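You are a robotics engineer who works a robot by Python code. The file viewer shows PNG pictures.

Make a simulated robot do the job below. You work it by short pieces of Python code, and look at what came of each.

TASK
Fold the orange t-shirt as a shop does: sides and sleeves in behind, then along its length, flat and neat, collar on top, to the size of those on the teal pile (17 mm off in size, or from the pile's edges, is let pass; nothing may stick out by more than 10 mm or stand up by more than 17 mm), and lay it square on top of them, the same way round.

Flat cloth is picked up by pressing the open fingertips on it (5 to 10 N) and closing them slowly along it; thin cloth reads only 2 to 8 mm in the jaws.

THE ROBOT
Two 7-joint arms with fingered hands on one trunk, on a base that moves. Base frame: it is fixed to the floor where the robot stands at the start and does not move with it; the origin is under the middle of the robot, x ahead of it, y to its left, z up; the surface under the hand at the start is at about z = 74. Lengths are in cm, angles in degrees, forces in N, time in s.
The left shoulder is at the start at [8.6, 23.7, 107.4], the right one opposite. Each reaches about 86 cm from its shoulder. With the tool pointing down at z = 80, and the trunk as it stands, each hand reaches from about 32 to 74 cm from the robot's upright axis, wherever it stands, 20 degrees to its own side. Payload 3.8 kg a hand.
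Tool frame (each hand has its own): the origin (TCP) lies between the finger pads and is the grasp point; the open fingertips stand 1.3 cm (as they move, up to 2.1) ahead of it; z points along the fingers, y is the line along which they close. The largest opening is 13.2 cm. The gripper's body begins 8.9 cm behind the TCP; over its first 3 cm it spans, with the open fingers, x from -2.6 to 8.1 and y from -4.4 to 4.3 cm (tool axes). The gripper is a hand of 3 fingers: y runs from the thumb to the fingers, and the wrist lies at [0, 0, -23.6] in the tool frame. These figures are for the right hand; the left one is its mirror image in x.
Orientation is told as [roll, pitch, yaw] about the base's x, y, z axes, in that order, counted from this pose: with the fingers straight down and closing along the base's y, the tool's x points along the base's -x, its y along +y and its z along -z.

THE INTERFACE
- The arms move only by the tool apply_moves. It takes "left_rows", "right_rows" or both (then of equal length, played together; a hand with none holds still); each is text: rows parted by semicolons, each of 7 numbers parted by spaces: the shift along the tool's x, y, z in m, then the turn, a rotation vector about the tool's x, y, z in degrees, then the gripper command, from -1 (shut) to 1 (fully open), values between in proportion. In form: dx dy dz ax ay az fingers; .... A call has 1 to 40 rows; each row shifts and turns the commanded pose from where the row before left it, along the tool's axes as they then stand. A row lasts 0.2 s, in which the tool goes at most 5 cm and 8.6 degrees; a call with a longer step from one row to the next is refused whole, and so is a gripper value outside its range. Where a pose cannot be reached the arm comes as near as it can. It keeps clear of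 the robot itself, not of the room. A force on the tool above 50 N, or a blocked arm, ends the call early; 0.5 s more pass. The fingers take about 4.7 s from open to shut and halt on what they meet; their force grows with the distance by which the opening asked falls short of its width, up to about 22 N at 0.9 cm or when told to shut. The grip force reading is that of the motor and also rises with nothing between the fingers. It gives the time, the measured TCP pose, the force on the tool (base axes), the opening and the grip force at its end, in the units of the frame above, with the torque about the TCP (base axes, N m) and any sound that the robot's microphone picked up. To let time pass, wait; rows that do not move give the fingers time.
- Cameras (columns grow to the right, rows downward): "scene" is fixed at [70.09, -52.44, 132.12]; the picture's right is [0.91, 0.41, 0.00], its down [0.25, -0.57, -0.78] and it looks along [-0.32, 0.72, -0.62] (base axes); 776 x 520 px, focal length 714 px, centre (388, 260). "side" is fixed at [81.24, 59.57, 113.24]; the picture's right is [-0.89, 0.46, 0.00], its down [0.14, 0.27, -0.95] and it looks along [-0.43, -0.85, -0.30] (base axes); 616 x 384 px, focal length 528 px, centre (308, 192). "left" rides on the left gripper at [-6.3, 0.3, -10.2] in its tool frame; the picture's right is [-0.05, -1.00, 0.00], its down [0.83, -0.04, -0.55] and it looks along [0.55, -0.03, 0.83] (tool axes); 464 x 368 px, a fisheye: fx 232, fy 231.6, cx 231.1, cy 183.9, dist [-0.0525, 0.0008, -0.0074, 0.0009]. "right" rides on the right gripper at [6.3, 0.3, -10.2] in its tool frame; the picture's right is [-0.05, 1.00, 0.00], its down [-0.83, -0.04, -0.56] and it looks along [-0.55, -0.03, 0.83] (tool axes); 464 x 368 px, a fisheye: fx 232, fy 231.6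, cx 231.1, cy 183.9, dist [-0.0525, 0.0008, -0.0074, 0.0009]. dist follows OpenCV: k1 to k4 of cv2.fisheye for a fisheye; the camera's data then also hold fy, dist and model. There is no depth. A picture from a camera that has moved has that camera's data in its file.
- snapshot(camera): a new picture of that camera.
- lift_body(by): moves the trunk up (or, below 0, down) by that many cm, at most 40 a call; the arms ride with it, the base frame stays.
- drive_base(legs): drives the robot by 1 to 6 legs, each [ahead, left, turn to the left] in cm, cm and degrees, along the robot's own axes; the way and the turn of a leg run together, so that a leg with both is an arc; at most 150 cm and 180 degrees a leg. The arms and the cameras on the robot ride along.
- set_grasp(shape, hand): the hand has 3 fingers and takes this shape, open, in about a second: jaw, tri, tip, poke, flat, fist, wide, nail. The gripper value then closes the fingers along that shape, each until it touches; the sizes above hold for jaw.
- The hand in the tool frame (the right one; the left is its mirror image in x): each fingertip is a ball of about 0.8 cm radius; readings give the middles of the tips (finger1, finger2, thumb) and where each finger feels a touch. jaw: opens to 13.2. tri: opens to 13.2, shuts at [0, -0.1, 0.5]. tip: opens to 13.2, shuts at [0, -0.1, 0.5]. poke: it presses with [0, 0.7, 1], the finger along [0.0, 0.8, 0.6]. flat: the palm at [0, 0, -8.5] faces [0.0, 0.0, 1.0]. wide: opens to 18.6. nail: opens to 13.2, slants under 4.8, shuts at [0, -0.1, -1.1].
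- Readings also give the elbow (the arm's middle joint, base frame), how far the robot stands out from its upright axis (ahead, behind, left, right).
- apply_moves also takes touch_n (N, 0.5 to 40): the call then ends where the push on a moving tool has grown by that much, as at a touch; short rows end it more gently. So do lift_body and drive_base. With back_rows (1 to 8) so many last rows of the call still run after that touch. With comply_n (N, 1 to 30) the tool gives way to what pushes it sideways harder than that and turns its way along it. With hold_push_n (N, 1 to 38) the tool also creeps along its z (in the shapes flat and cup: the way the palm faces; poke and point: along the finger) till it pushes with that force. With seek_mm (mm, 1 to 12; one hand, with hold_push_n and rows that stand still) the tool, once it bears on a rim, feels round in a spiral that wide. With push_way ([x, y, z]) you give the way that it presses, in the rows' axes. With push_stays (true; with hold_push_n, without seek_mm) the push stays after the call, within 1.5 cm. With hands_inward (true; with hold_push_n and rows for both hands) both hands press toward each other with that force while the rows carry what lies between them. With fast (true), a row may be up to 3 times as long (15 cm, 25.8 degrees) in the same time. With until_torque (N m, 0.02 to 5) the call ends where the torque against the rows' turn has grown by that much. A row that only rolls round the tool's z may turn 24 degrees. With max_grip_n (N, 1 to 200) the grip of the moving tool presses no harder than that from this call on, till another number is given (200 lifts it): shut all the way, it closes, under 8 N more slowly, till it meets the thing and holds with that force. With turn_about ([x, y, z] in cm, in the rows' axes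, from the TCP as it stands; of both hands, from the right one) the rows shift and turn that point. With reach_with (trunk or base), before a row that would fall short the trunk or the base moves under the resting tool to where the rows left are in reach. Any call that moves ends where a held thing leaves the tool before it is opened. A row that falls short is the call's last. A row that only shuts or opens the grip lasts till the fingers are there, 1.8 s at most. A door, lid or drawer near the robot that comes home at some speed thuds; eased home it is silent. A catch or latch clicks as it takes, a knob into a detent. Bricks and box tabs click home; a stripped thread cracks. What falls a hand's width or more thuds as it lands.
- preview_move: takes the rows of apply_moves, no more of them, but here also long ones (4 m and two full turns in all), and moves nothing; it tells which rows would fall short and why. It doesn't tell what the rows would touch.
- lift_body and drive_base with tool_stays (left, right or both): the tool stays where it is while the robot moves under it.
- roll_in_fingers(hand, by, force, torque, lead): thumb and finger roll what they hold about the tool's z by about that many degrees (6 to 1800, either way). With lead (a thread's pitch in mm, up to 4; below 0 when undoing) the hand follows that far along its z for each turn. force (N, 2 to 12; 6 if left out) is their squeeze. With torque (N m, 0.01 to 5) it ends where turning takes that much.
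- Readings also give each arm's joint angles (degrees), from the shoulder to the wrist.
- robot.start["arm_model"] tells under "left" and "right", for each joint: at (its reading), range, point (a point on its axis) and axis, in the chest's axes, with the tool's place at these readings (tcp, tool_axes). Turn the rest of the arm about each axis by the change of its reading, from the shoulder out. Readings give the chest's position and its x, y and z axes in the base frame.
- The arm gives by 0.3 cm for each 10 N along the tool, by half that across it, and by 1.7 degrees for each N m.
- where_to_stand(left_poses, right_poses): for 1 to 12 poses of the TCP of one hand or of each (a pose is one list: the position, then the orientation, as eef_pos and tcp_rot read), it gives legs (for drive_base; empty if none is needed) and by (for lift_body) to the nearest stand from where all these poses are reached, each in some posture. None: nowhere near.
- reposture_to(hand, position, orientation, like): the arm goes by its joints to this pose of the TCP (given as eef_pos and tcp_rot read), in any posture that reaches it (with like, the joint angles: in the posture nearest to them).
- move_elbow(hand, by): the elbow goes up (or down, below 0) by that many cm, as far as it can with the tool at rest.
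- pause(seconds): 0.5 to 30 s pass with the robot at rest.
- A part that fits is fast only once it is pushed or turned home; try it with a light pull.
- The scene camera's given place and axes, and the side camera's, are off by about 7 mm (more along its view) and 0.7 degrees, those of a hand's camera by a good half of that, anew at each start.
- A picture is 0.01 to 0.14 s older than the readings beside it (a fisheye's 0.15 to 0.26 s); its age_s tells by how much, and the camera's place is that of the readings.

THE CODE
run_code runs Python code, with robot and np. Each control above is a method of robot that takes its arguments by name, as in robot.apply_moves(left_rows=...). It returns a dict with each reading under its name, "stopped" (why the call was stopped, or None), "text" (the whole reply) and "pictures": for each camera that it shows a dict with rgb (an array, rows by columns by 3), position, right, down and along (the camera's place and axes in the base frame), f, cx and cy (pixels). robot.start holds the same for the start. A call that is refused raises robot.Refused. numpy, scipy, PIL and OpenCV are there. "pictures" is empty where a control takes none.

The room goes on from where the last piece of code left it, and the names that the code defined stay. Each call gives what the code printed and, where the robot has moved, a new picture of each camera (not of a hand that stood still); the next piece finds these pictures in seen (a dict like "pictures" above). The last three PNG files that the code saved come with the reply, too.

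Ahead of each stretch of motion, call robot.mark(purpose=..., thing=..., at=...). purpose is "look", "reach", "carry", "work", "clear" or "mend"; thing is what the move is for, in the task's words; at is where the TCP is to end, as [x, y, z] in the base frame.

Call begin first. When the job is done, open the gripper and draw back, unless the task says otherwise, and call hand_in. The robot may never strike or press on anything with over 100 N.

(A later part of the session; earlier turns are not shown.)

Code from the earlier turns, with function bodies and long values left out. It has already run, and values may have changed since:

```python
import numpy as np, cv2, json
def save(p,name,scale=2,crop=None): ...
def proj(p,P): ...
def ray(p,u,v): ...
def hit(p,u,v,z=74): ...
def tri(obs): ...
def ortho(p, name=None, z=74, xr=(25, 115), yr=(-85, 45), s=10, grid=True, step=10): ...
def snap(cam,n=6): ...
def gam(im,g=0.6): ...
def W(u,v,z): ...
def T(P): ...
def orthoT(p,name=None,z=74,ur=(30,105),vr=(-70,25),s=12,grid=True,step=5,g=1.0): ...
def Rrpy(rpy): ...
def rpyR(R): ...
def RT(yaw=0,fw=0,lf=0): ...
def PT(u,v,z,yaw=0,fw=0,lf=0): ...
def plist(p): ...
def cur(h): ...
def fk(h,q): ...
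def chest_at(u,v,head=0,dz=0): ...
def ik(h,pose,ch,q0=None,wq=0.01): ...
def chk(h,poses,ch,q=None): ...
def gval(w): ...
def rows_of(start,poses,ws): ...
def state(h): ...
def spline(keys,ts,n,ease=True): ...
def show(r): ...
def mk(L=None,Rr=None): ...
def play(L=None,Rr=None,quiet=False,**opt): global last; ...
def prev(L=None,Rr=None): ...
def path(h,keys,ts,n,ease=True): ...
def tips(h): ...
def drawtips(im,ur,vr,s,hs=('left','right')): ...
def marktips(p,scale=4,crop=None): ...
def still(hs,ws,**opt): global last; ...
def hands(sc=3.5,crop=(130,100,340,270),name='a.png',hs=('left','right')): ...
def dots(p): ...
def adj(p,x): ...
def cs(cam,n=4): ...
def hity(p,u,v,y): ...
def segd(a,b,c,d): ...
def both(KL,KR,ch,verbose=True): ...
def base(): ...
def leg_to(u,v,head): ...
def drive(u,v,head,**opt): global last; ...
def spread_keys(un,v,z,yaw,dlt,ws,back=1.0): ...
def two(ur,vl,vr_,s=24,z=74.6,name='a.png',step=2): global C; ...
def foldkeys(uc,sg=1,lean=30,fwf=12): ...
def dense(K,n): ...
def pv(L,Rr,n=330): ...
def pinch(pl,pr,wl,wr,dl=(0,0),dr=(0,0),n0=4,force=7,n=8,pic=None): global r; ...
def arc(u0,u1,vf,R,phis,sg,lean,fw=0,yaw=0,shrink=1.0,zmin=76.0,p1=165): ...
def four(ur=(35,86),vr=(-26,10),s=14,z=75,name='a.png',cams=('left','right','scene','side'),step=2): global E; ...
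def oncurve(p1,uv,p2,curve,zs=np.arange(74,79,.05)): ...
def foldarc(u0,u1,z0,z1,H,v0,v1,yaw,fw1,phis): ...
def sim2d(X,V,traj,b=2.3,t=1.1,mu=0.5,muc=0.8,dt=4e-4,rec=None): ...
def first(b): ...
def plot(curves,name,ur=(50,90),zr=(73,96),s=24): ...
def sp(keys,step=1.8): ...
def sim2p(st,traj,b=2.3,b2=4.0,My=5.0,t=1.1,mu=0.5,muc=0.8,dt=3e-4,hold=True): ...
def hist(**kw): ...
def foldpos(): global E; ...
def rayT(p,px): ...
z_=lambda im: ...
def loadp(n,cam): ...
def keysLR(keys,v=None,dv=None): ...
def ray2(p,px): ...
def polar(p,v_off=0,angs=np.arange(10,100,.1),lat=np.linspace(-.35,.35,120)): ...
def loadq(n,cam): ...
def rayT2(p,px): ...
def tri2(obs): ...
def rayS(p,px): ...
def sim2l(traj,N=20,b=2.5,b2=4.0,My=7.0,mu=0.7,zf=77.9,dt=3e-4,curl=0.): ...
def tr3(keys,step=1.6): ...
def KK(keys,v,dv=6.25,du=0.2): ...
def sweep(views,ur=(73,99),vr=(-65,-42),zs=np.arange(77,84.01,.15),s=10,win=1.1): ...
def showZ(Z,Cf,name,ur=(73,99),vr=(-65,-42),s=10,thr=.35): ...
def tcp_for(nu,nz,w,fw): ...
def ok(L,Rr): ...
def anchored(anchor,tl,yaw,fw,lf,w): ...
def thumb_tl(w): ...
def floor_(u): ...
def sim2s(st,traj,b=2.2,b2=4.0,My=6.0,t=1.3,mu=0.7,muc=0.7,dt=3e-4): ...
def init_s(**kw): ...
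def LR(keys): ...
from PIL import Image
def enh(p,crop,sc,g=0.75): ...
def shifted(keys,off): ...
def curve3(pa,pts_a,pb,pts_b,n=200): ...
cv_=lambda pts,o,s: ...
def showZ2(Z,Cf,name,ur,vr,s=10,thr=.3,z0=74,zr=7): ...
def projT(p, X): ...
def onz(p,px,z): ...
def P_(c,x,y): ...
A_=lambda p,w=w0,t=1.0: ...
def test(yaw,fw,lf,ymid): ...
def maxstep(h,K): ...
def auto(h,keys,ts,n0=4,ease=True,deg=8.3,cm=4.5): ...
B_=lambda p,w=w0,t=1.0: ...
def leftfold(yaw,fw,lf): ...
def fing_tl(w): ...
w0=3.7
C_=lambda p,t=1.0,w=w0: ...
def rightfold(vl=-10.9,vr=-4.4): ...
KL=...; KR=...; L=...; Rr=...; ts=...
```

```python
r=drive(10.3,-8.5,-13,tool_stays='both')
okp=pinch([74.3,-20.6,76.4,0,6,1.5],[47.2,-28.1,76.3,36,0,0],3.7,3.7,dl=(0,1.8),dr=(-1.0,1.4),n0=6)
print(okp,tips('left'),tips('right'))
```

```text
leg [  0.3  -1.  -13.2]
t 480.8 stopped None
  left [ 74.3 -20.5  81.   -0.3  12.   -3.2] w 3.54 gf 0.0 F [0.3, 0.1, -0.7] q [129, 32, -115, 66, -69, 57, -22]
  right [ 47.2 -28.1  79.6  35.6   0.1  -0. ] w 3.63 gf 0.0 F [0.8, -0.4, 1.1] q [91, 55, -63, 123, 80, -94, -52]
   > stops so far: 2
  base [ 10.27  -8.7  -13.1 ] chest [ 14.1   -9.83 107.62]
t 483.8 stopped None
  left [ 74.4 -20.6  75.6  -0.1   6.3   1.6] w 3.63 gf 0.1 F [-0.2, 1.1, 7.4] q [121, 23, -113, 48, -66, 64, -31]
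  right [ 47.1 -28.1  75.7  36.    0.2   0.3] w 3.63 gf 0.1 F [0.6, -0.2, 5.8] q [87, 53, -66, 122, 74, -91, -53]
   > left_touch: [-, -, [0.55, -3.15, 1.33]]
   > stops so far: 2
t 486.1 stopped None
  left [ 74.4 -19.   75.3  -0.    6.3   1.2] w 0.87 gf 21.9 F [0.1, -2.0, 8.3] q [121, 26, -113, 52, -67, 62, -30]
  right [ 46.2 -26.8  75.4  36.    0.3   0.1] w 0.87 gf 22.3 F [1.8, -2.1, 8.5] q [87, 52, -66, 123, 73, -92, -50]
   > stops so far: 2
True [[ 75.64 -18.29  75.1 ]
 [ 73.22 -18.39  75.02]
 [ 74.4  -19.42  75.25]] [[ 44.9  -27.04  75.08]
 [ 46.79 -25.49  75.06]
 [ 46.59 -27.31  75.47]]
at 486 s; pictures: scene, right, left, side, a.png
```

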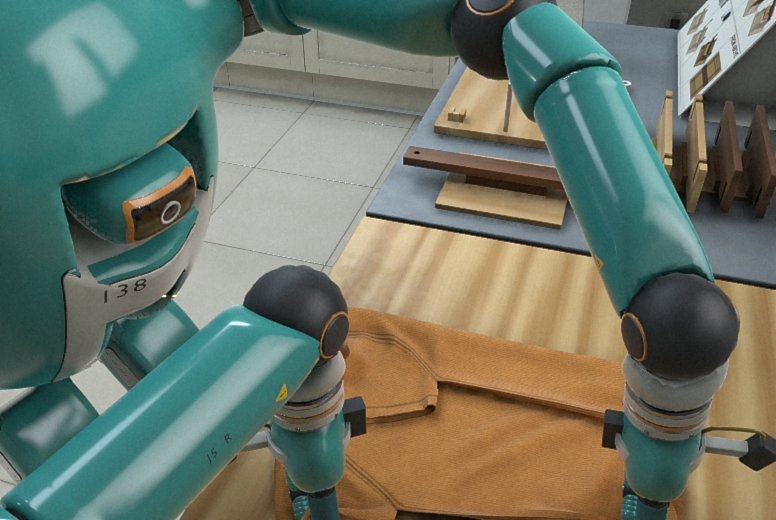

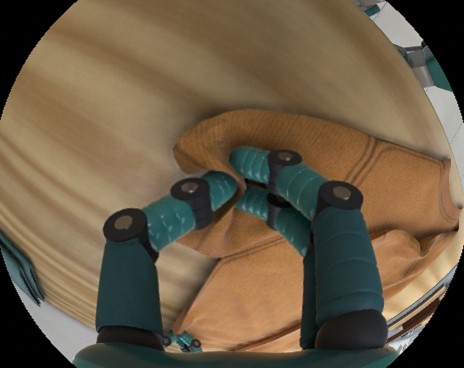

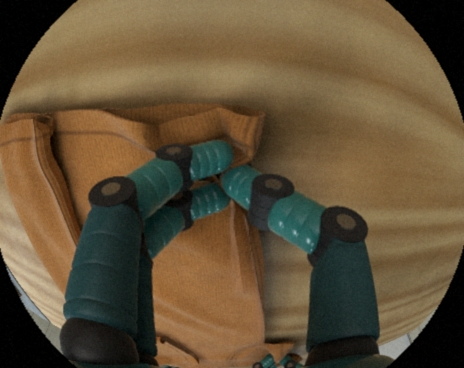

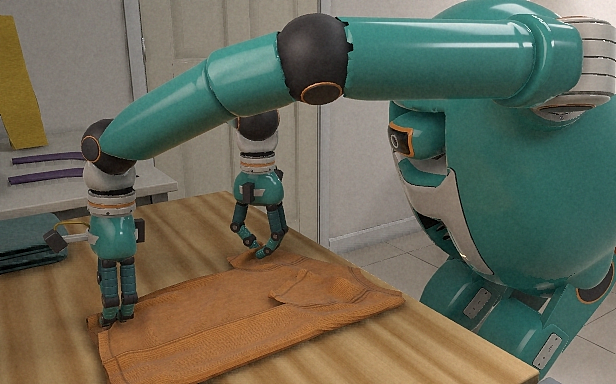

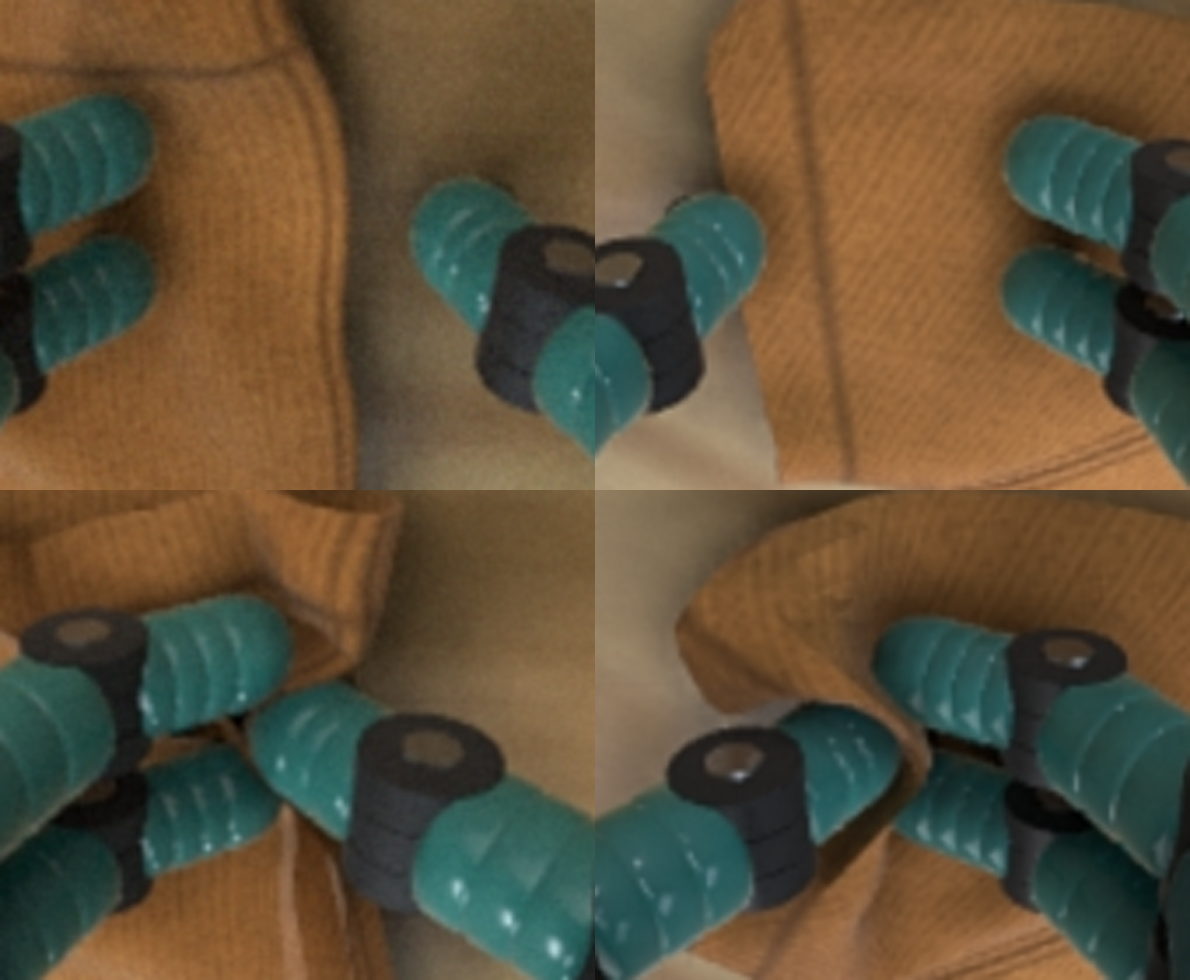

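```python
robot.mark(purpose='work',thing='orange t-shirt right side',at=[float(x) for x in W(45.5,-4.4,78.3)])
L=path('left',[[74.3,-19.2,78.3,0,8,-2,0]],[1],5);Rr=path('right',[[45.9,-26.2,79,32,0,0,0]],[1],5)
r=play(L,Rr)
hands()
```

```text
t 487.6 stopped None
  left [ 74.3 -19.   77.8   0.1   7.8  -1.5] w 0.42 gf 22.1 F [-0.1, 0.4, -1.1] q [124, 31, -113, 60, -68, 60, -27]
  right [ 45.9 -26.2  78.8  31.9  -0.4  -0.3] w 0.69 gf 21.5 F [1.0, -0.2, 0.8] q [90, 51, -64, 124, 78, -96, -44]
   > stops so far: 2
at 488 s; pictures: scene, right, left, side, a.png
```

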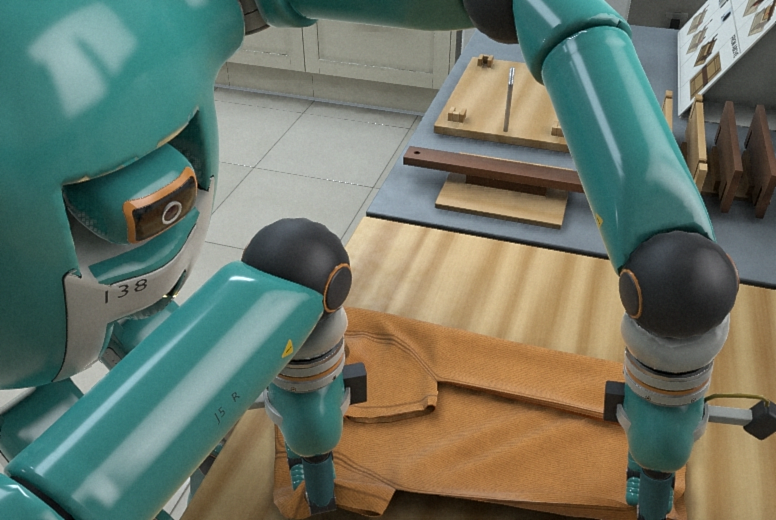

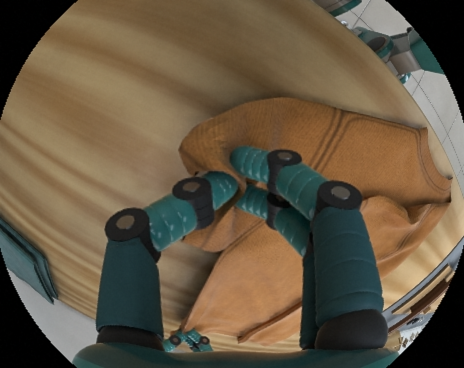

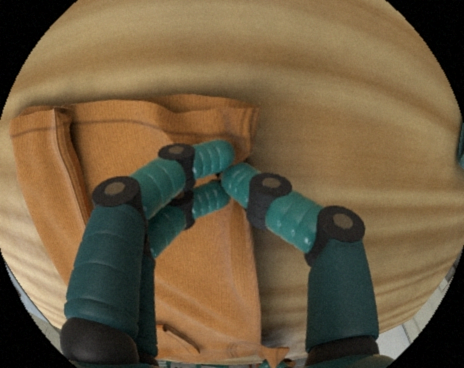

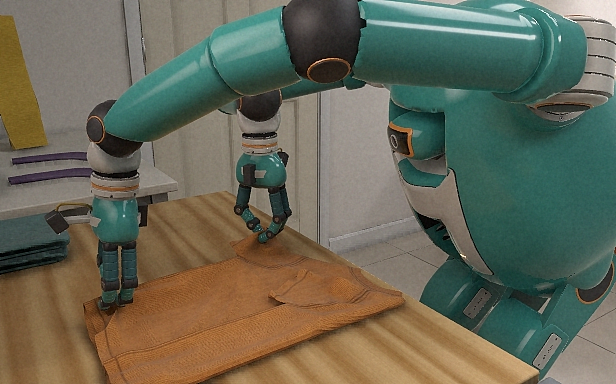

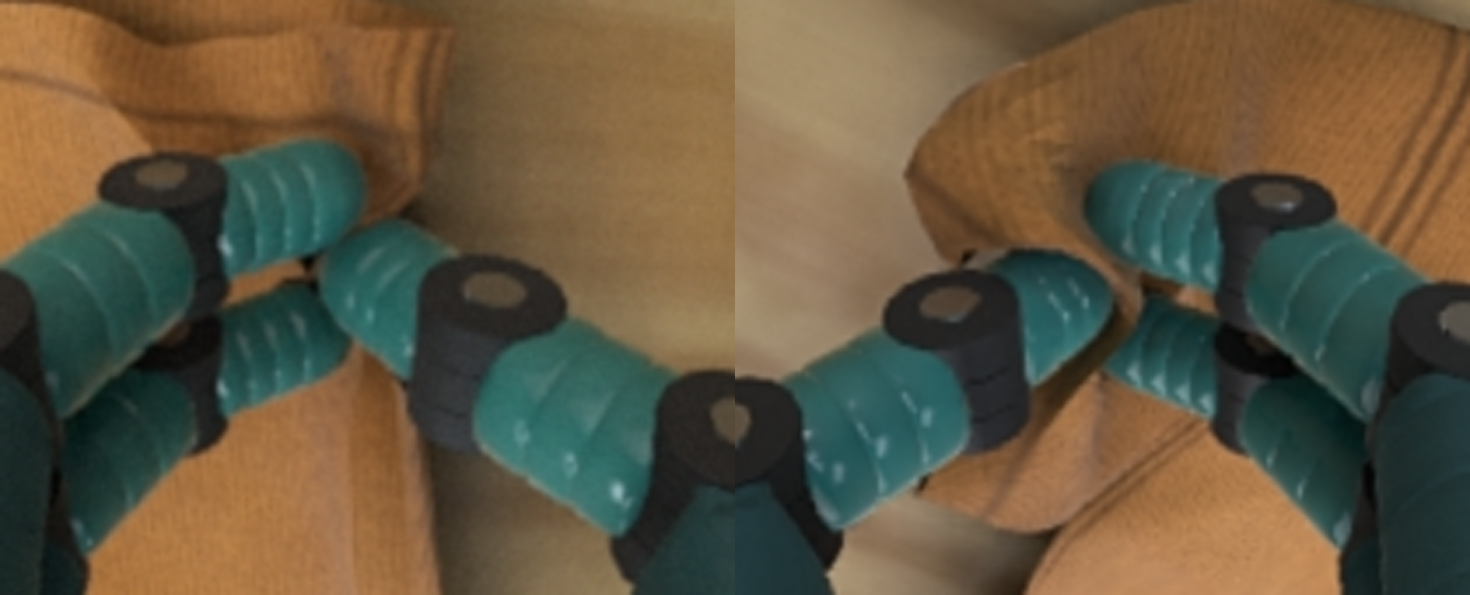

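```python
robot.mark(purpose='mend',thing='orange t-shirt right hem corner',at=[float(x) for x in W(74,-19,75.5)])
L=path('left',[[74.0,-19.0,78.2,0,3,-2,3.7]],[1],7)
r=play(L,None)
E2={c:cs(c,6) for c in ['right','side','scene','left']}
ims=[orthoT(E2[c],ur=(62,84),vr=(-26,4),s=20,z=74.8,step=2) for c in ['left','side','scene']]
Image.fromarray(np.hstack(ims)).save('a.png')
enh(E2['left'],(0,60,320,330),4).save('b.png')
print(tips('left'))
```

```text
t 489.4 stopped None
  left [ 74.  -19.   78.1   0.1   3.   -2.1] w 3.69 gf 0.0 F [0.1, 0.0, -0.8] q [123, 30, -110, 55, -64, 65, -32]
  right [ 45.9 -26.2  78.7  32.   -0.4  -0.3] w 0.69 gf 22.1 F [1.1, -0.3, 0.9] q [90, 51, -64, 124, 78, -96, -44]
   > stops so far: 2
[[ 75.17 -16.32  77.55]
 [ 72.72 -16.41  77.53]
 [ 74.06 -21.7   77.83]]
at 489 s; pictures: scene, left, side, a.png, b.png
```

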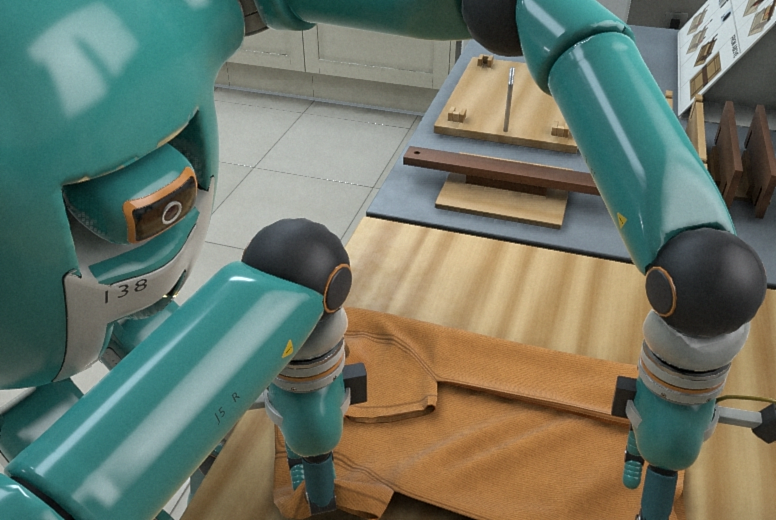

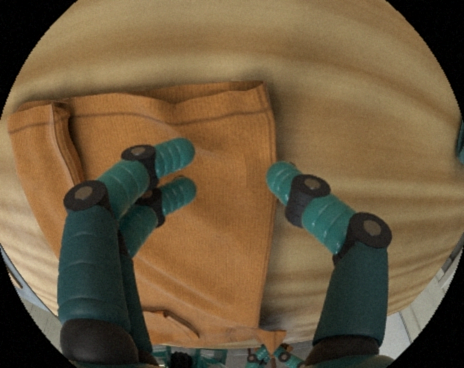

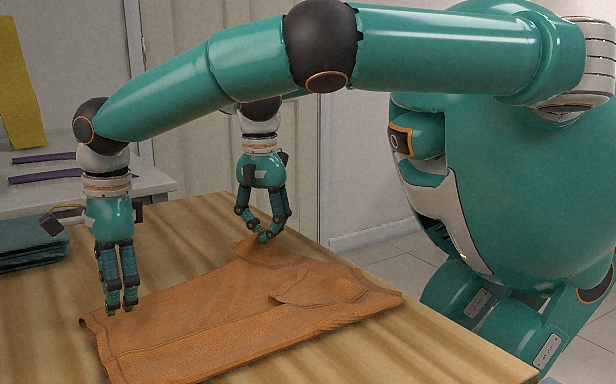

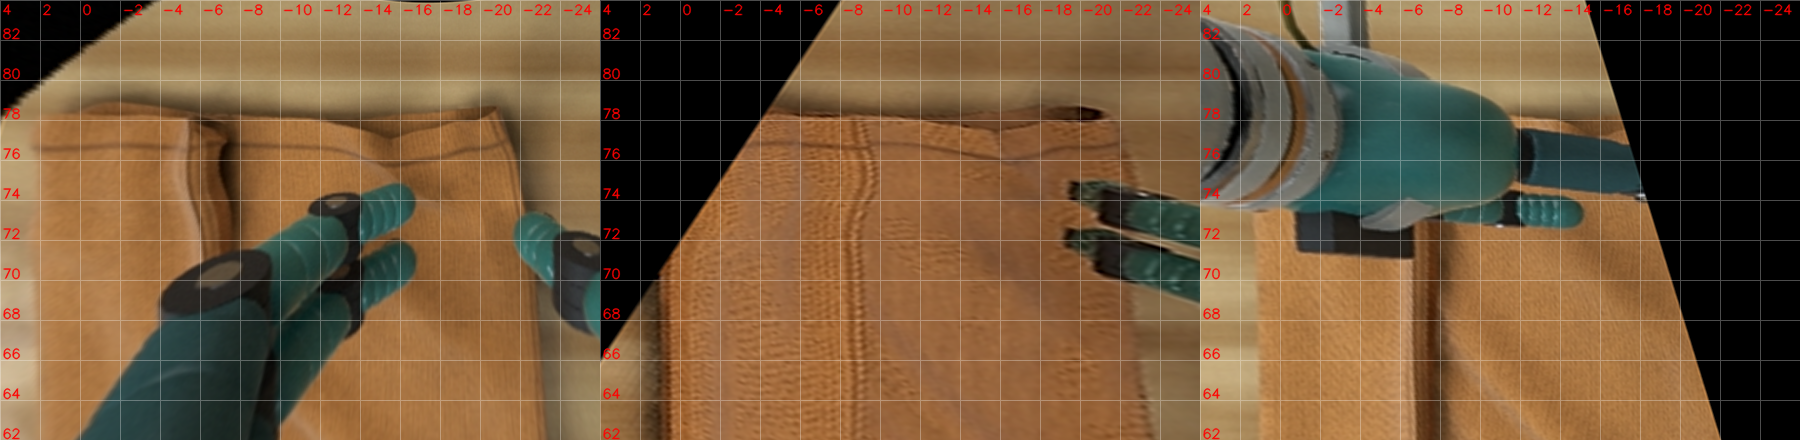

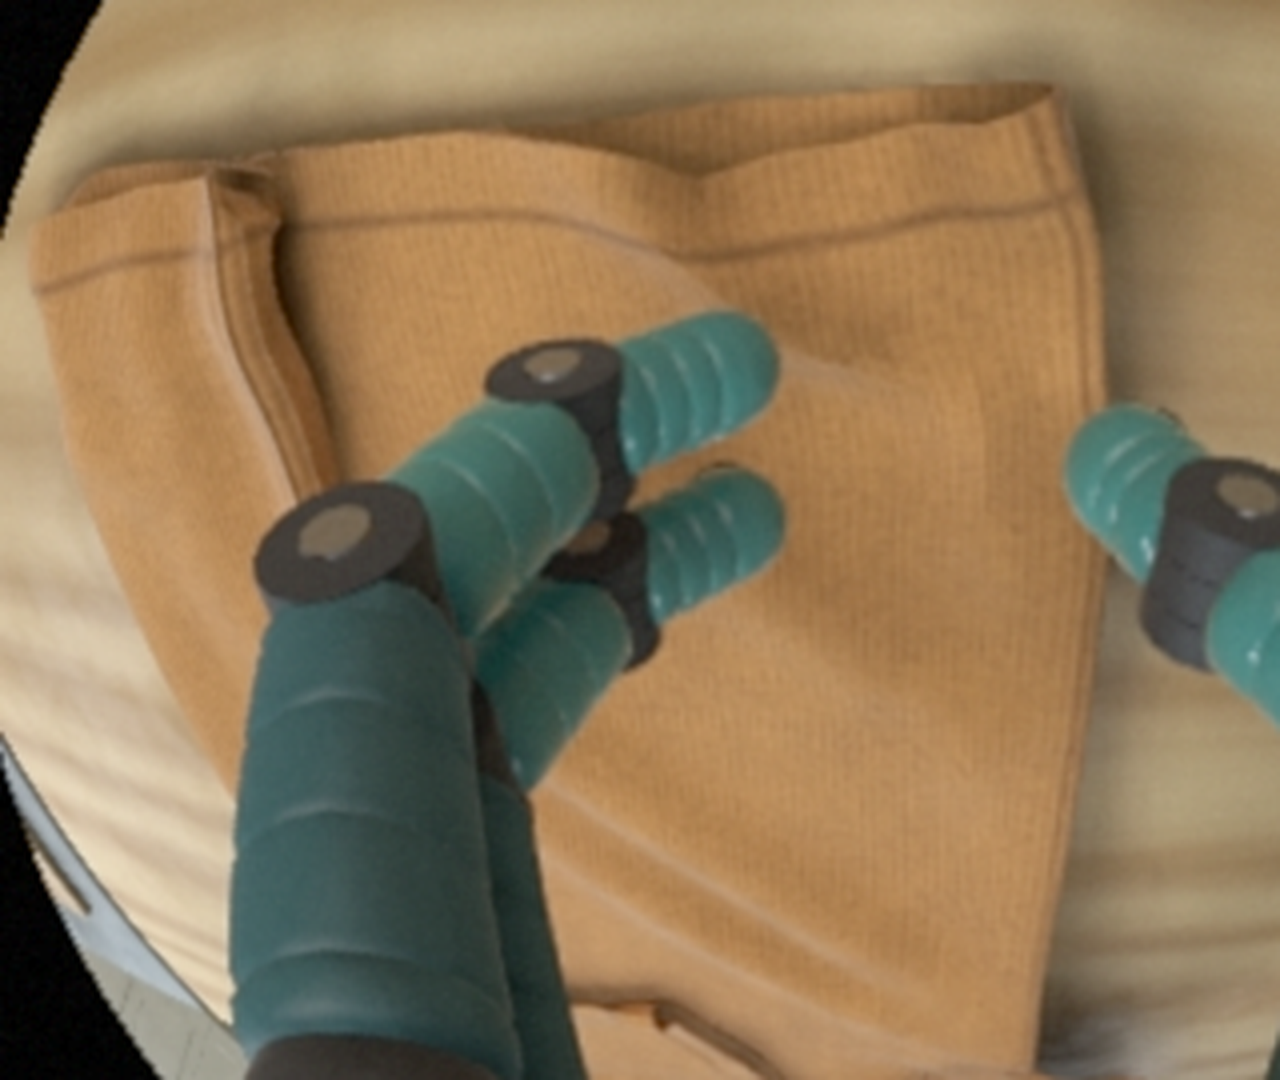

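```python
okp=pinch([74.2,-19.6,76.3,0,2,-1.5],None,3.1,None,dl=(0,1.0),n0=4)
print(okp,tips('left'))
```

```text
t 492.3 stopped None
  left [ 74.3 -19.6  75.6  -0.    1.9  -1.5] w 3.0 gf 0.1 F [-1.9, 1.3, 8.3] q [119, 26, -109, 47, -63, 66, -36]
  right [ 45.8 -26.1  78.8  32.   -0.4  -0.3] w 0.69 gf 21.7 F [1.1, -0.4, 1.0] q [90, 51, -64, 124, 78, -96, -44]
   > stops so far: 2
t 494.4 stopped None
  left [ 74.3 -18.9  75.2  -0.    2.   -2. ] w 0.93 gf 21.9 F [-0.3, -1.8, 8.8] q [119, 28, -110, 50, -64, 64, -35]
  right [ 45.8 -26.1  78.8  32.   -0.4  -0.3] w 0.69 gf 22.2 F [1.0, -0.3, 1.0] q [90, 51, -64, 124, 78, -96, -44]
   > stops so far: 2
True [[ 75.47 -18.33  75.09]
 [ 73.08 -18.47  74.98]
 [ 74.28 -19.55  75.1 ]]
at 494 s; pictures: scene, left, side, a.png
```

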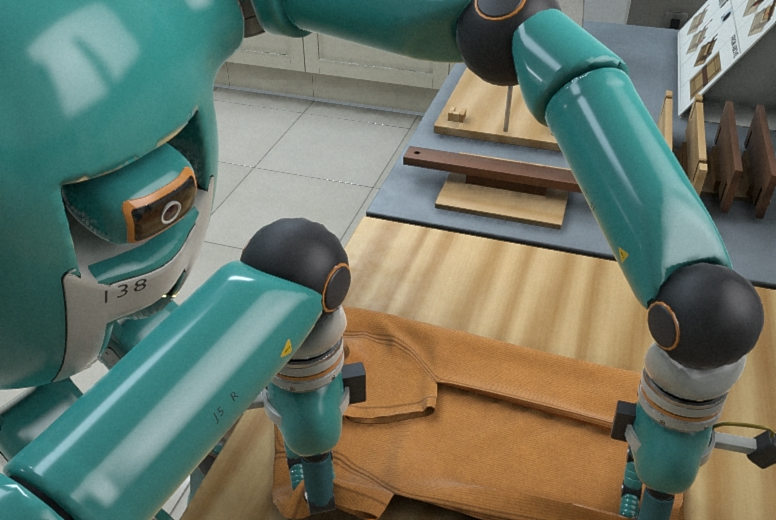

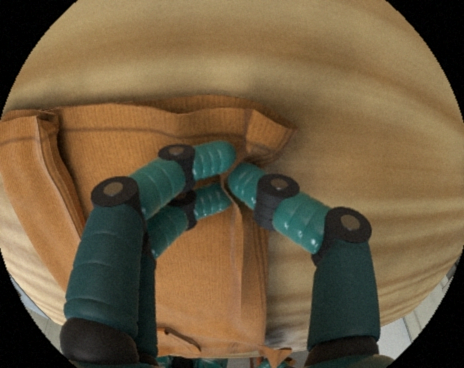

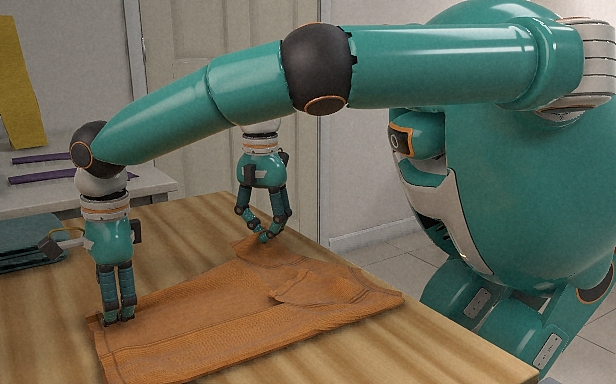

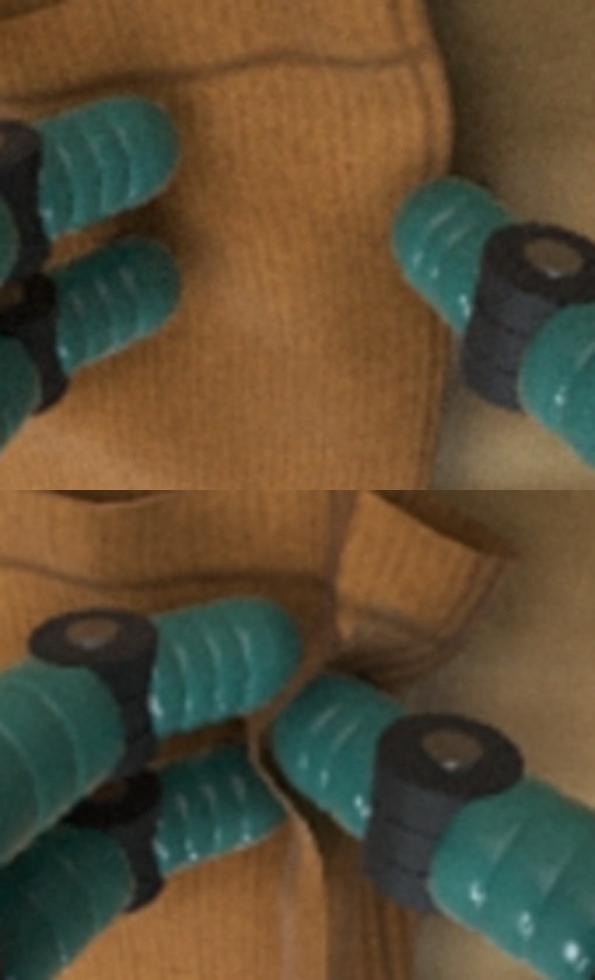

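```python
KL=[[74.3,-18.7,78.6,0,8,-4,0],[74.3,-16.3,80.4,0,10,-12,0],[74.3,-13.6,79.8,0,11,-24,0],[74.3,-11.9,77.8,0,12,-32,0]]
KR=[[45.8,-24,82,24,0,0,0],[45.6,-17,85.2,8,0,-5,0],[45.5,-9.5,83.2,-14,0,-12,0],[45.5,-5.0,78.5,-28,0,-16,0]]
ts=[0.9,2.0,3.1,4.1]
L=path('left',KL,ts,21);Rr=path('right',KR,ts,21)
if ok(L,Rr):
    robot.mark(purpose='work',thing='orange t-shirt right side',at=[float(x) for x in W(45.5,-5,78.5)])
    r=play(L,Rr)
    E2={c:cs(c,6) for c in ['right','side','scene','left']}
    enh(E2['side'],(60,230,460,384),4).save('a.png')
    four(ur=(32,84),vr=(-24,10),s=13,z=75,name='b.png',cams=('left','right','side','scene'))
else: print(pv(L,Rr))
```

```text
t 499.2 stopped None
  left [ 74.3 -11.7  77.4  -0.1  11.8 -31.5] w 0.57 gf 22.0 F [-0.6, 0.3, -0.9] q [113, 61, -106, 89, -71, 28, -36]
  right [ 45.6  -5.   78.5 -28.    0.2 -15.6] w 0.63 gf 22.2 F [0.5, -0.6, 0.4] q [114, 6, -82, 90, 86, -99, 33]
   > stops so far: 2
at 499 s; pictures: scene, right, left, side, a.png, b.png
```

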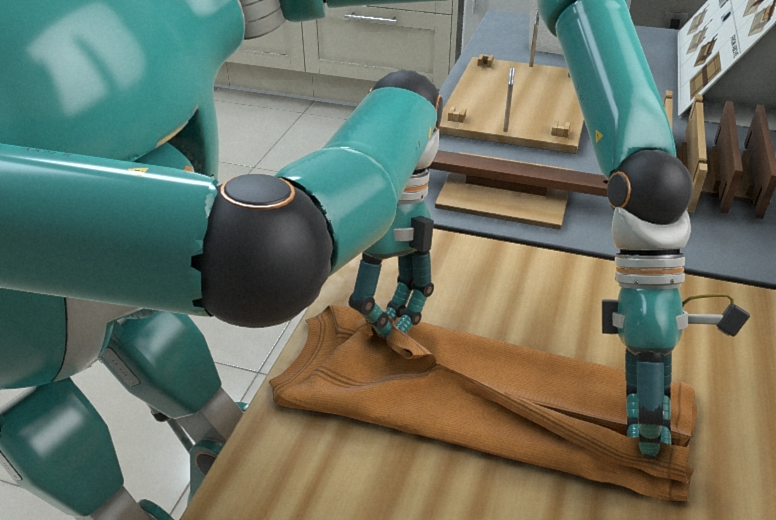

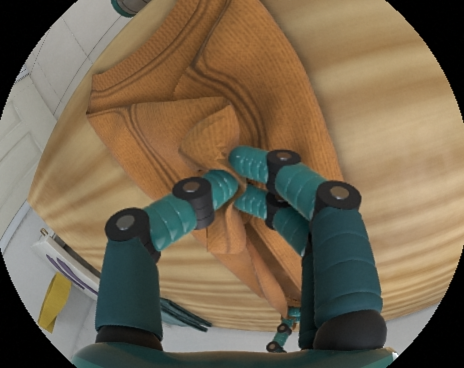

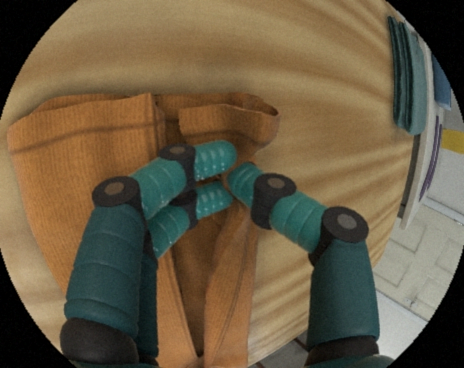

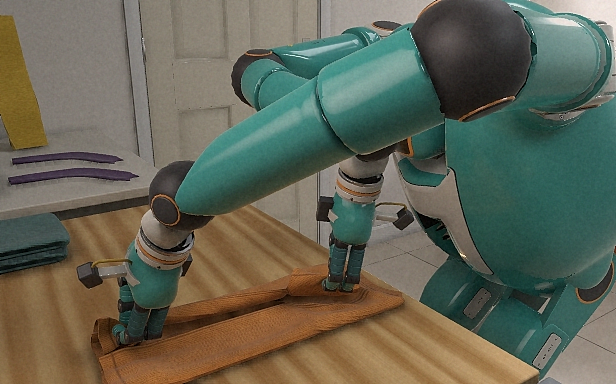

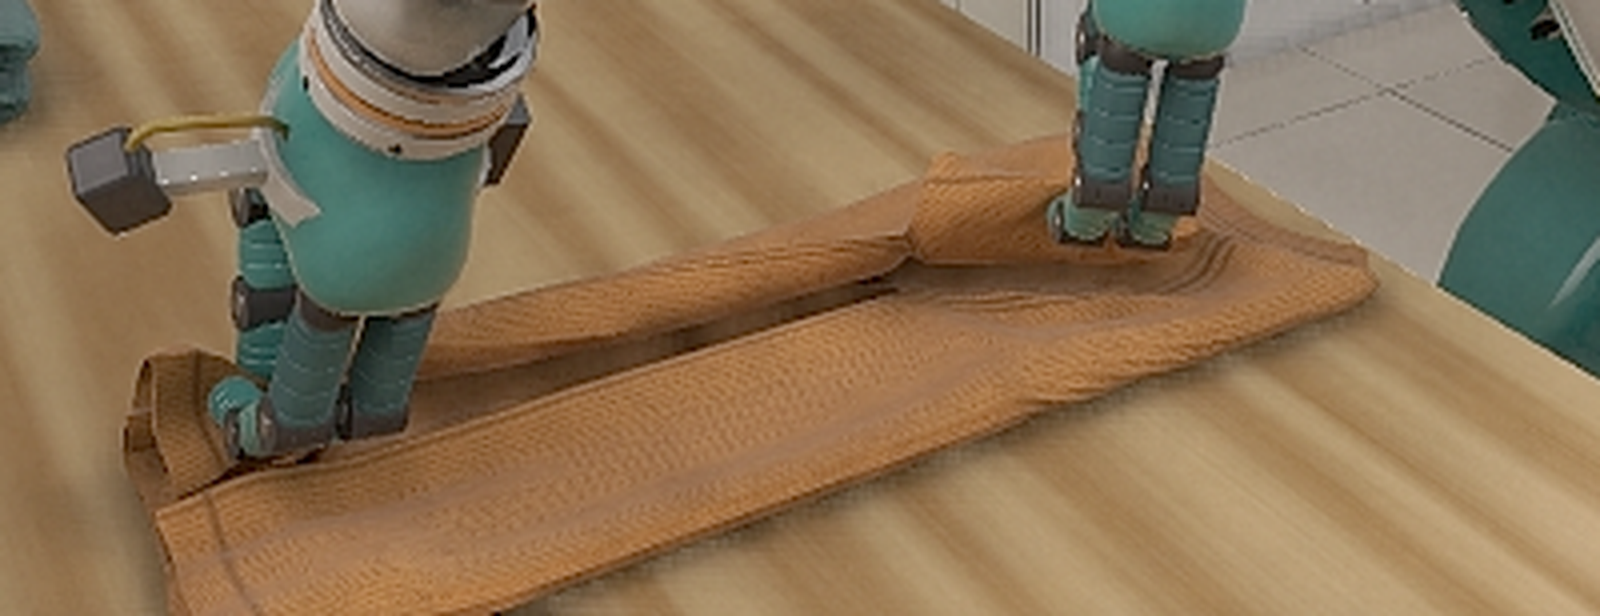

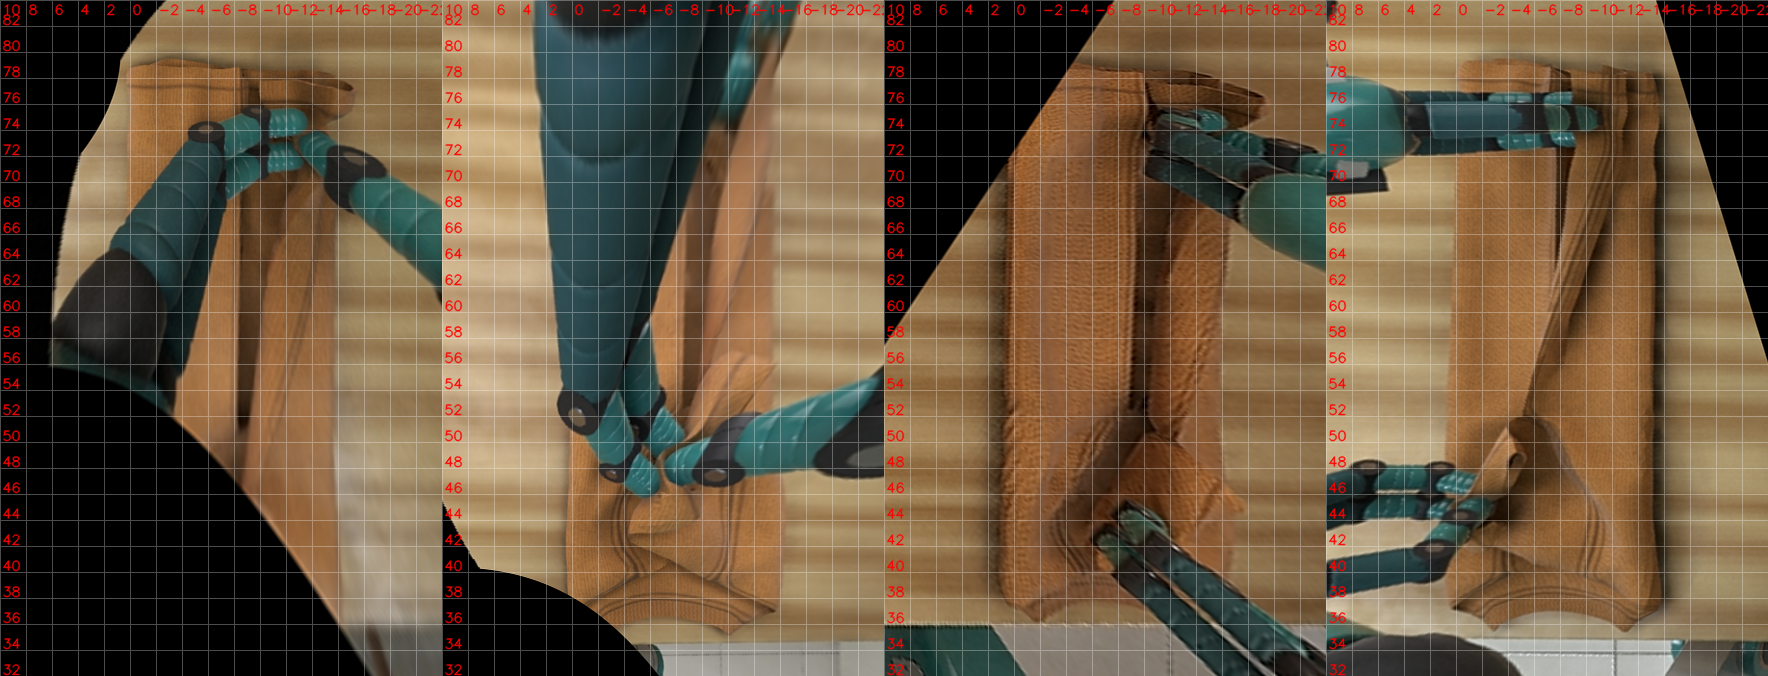

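```python
robot.mark(purpose='clear',thing='orange t-shirt right side',at=[float(x) for x in W(46,-6,83)])
KL=[[74.3,-10.4,77.9,0,12,-26,2.8],[74.2,-9.4,79.6,0,11,-18,3.4],[73.5,-9,83,0,10,-8,3.7]]
KR=[[46.1,-3.9,78.6,-28,0,-10,2.6],[46.4,-3.6,80.0,-28,2,-4,3.4],[46,-6,83.5,-28,8,10,3.7]]
ts=[1.2,1.8,2.8]
L=path('left',KL,ts,14);Rr=path('right',KR,ts,14)
if ok(L,Rr):
    r=play(L,Rr)
    E2={c:cs(c,6) for c in ['right','side','scene','left']}
    enh(E2['side'],(60,230,460,384),4).save('a.png')
    four(ur=(32,84),vr=(-24,10),s=13,z=75,name='b.png',cams=('left','right','side','scene'))
    enh(E2['scene'],(250,280,730,520),3.3).save('c.png')
else: print(pv(L,Rr))
```

```text
t 502.4 stopped None
  left [73.5 -9.  83.  -0.  10.  -8.1] w 3.63 gf 0.1 F [0.0, 0.5, -1.1] q [131, 55, -114, 88, -73, 52, -24]
  right [ 45.9  -6.   83.6 -27.8   8.    9.9] w 3.57 gf 0.1 F [0.6, 0.0, 0.9] q [110, 26, -73, 116, 76, -84, 38]
   > stops so far: 2
at 502 s; pictures: scene, right, left, side, a.png, b.png, c.png
```

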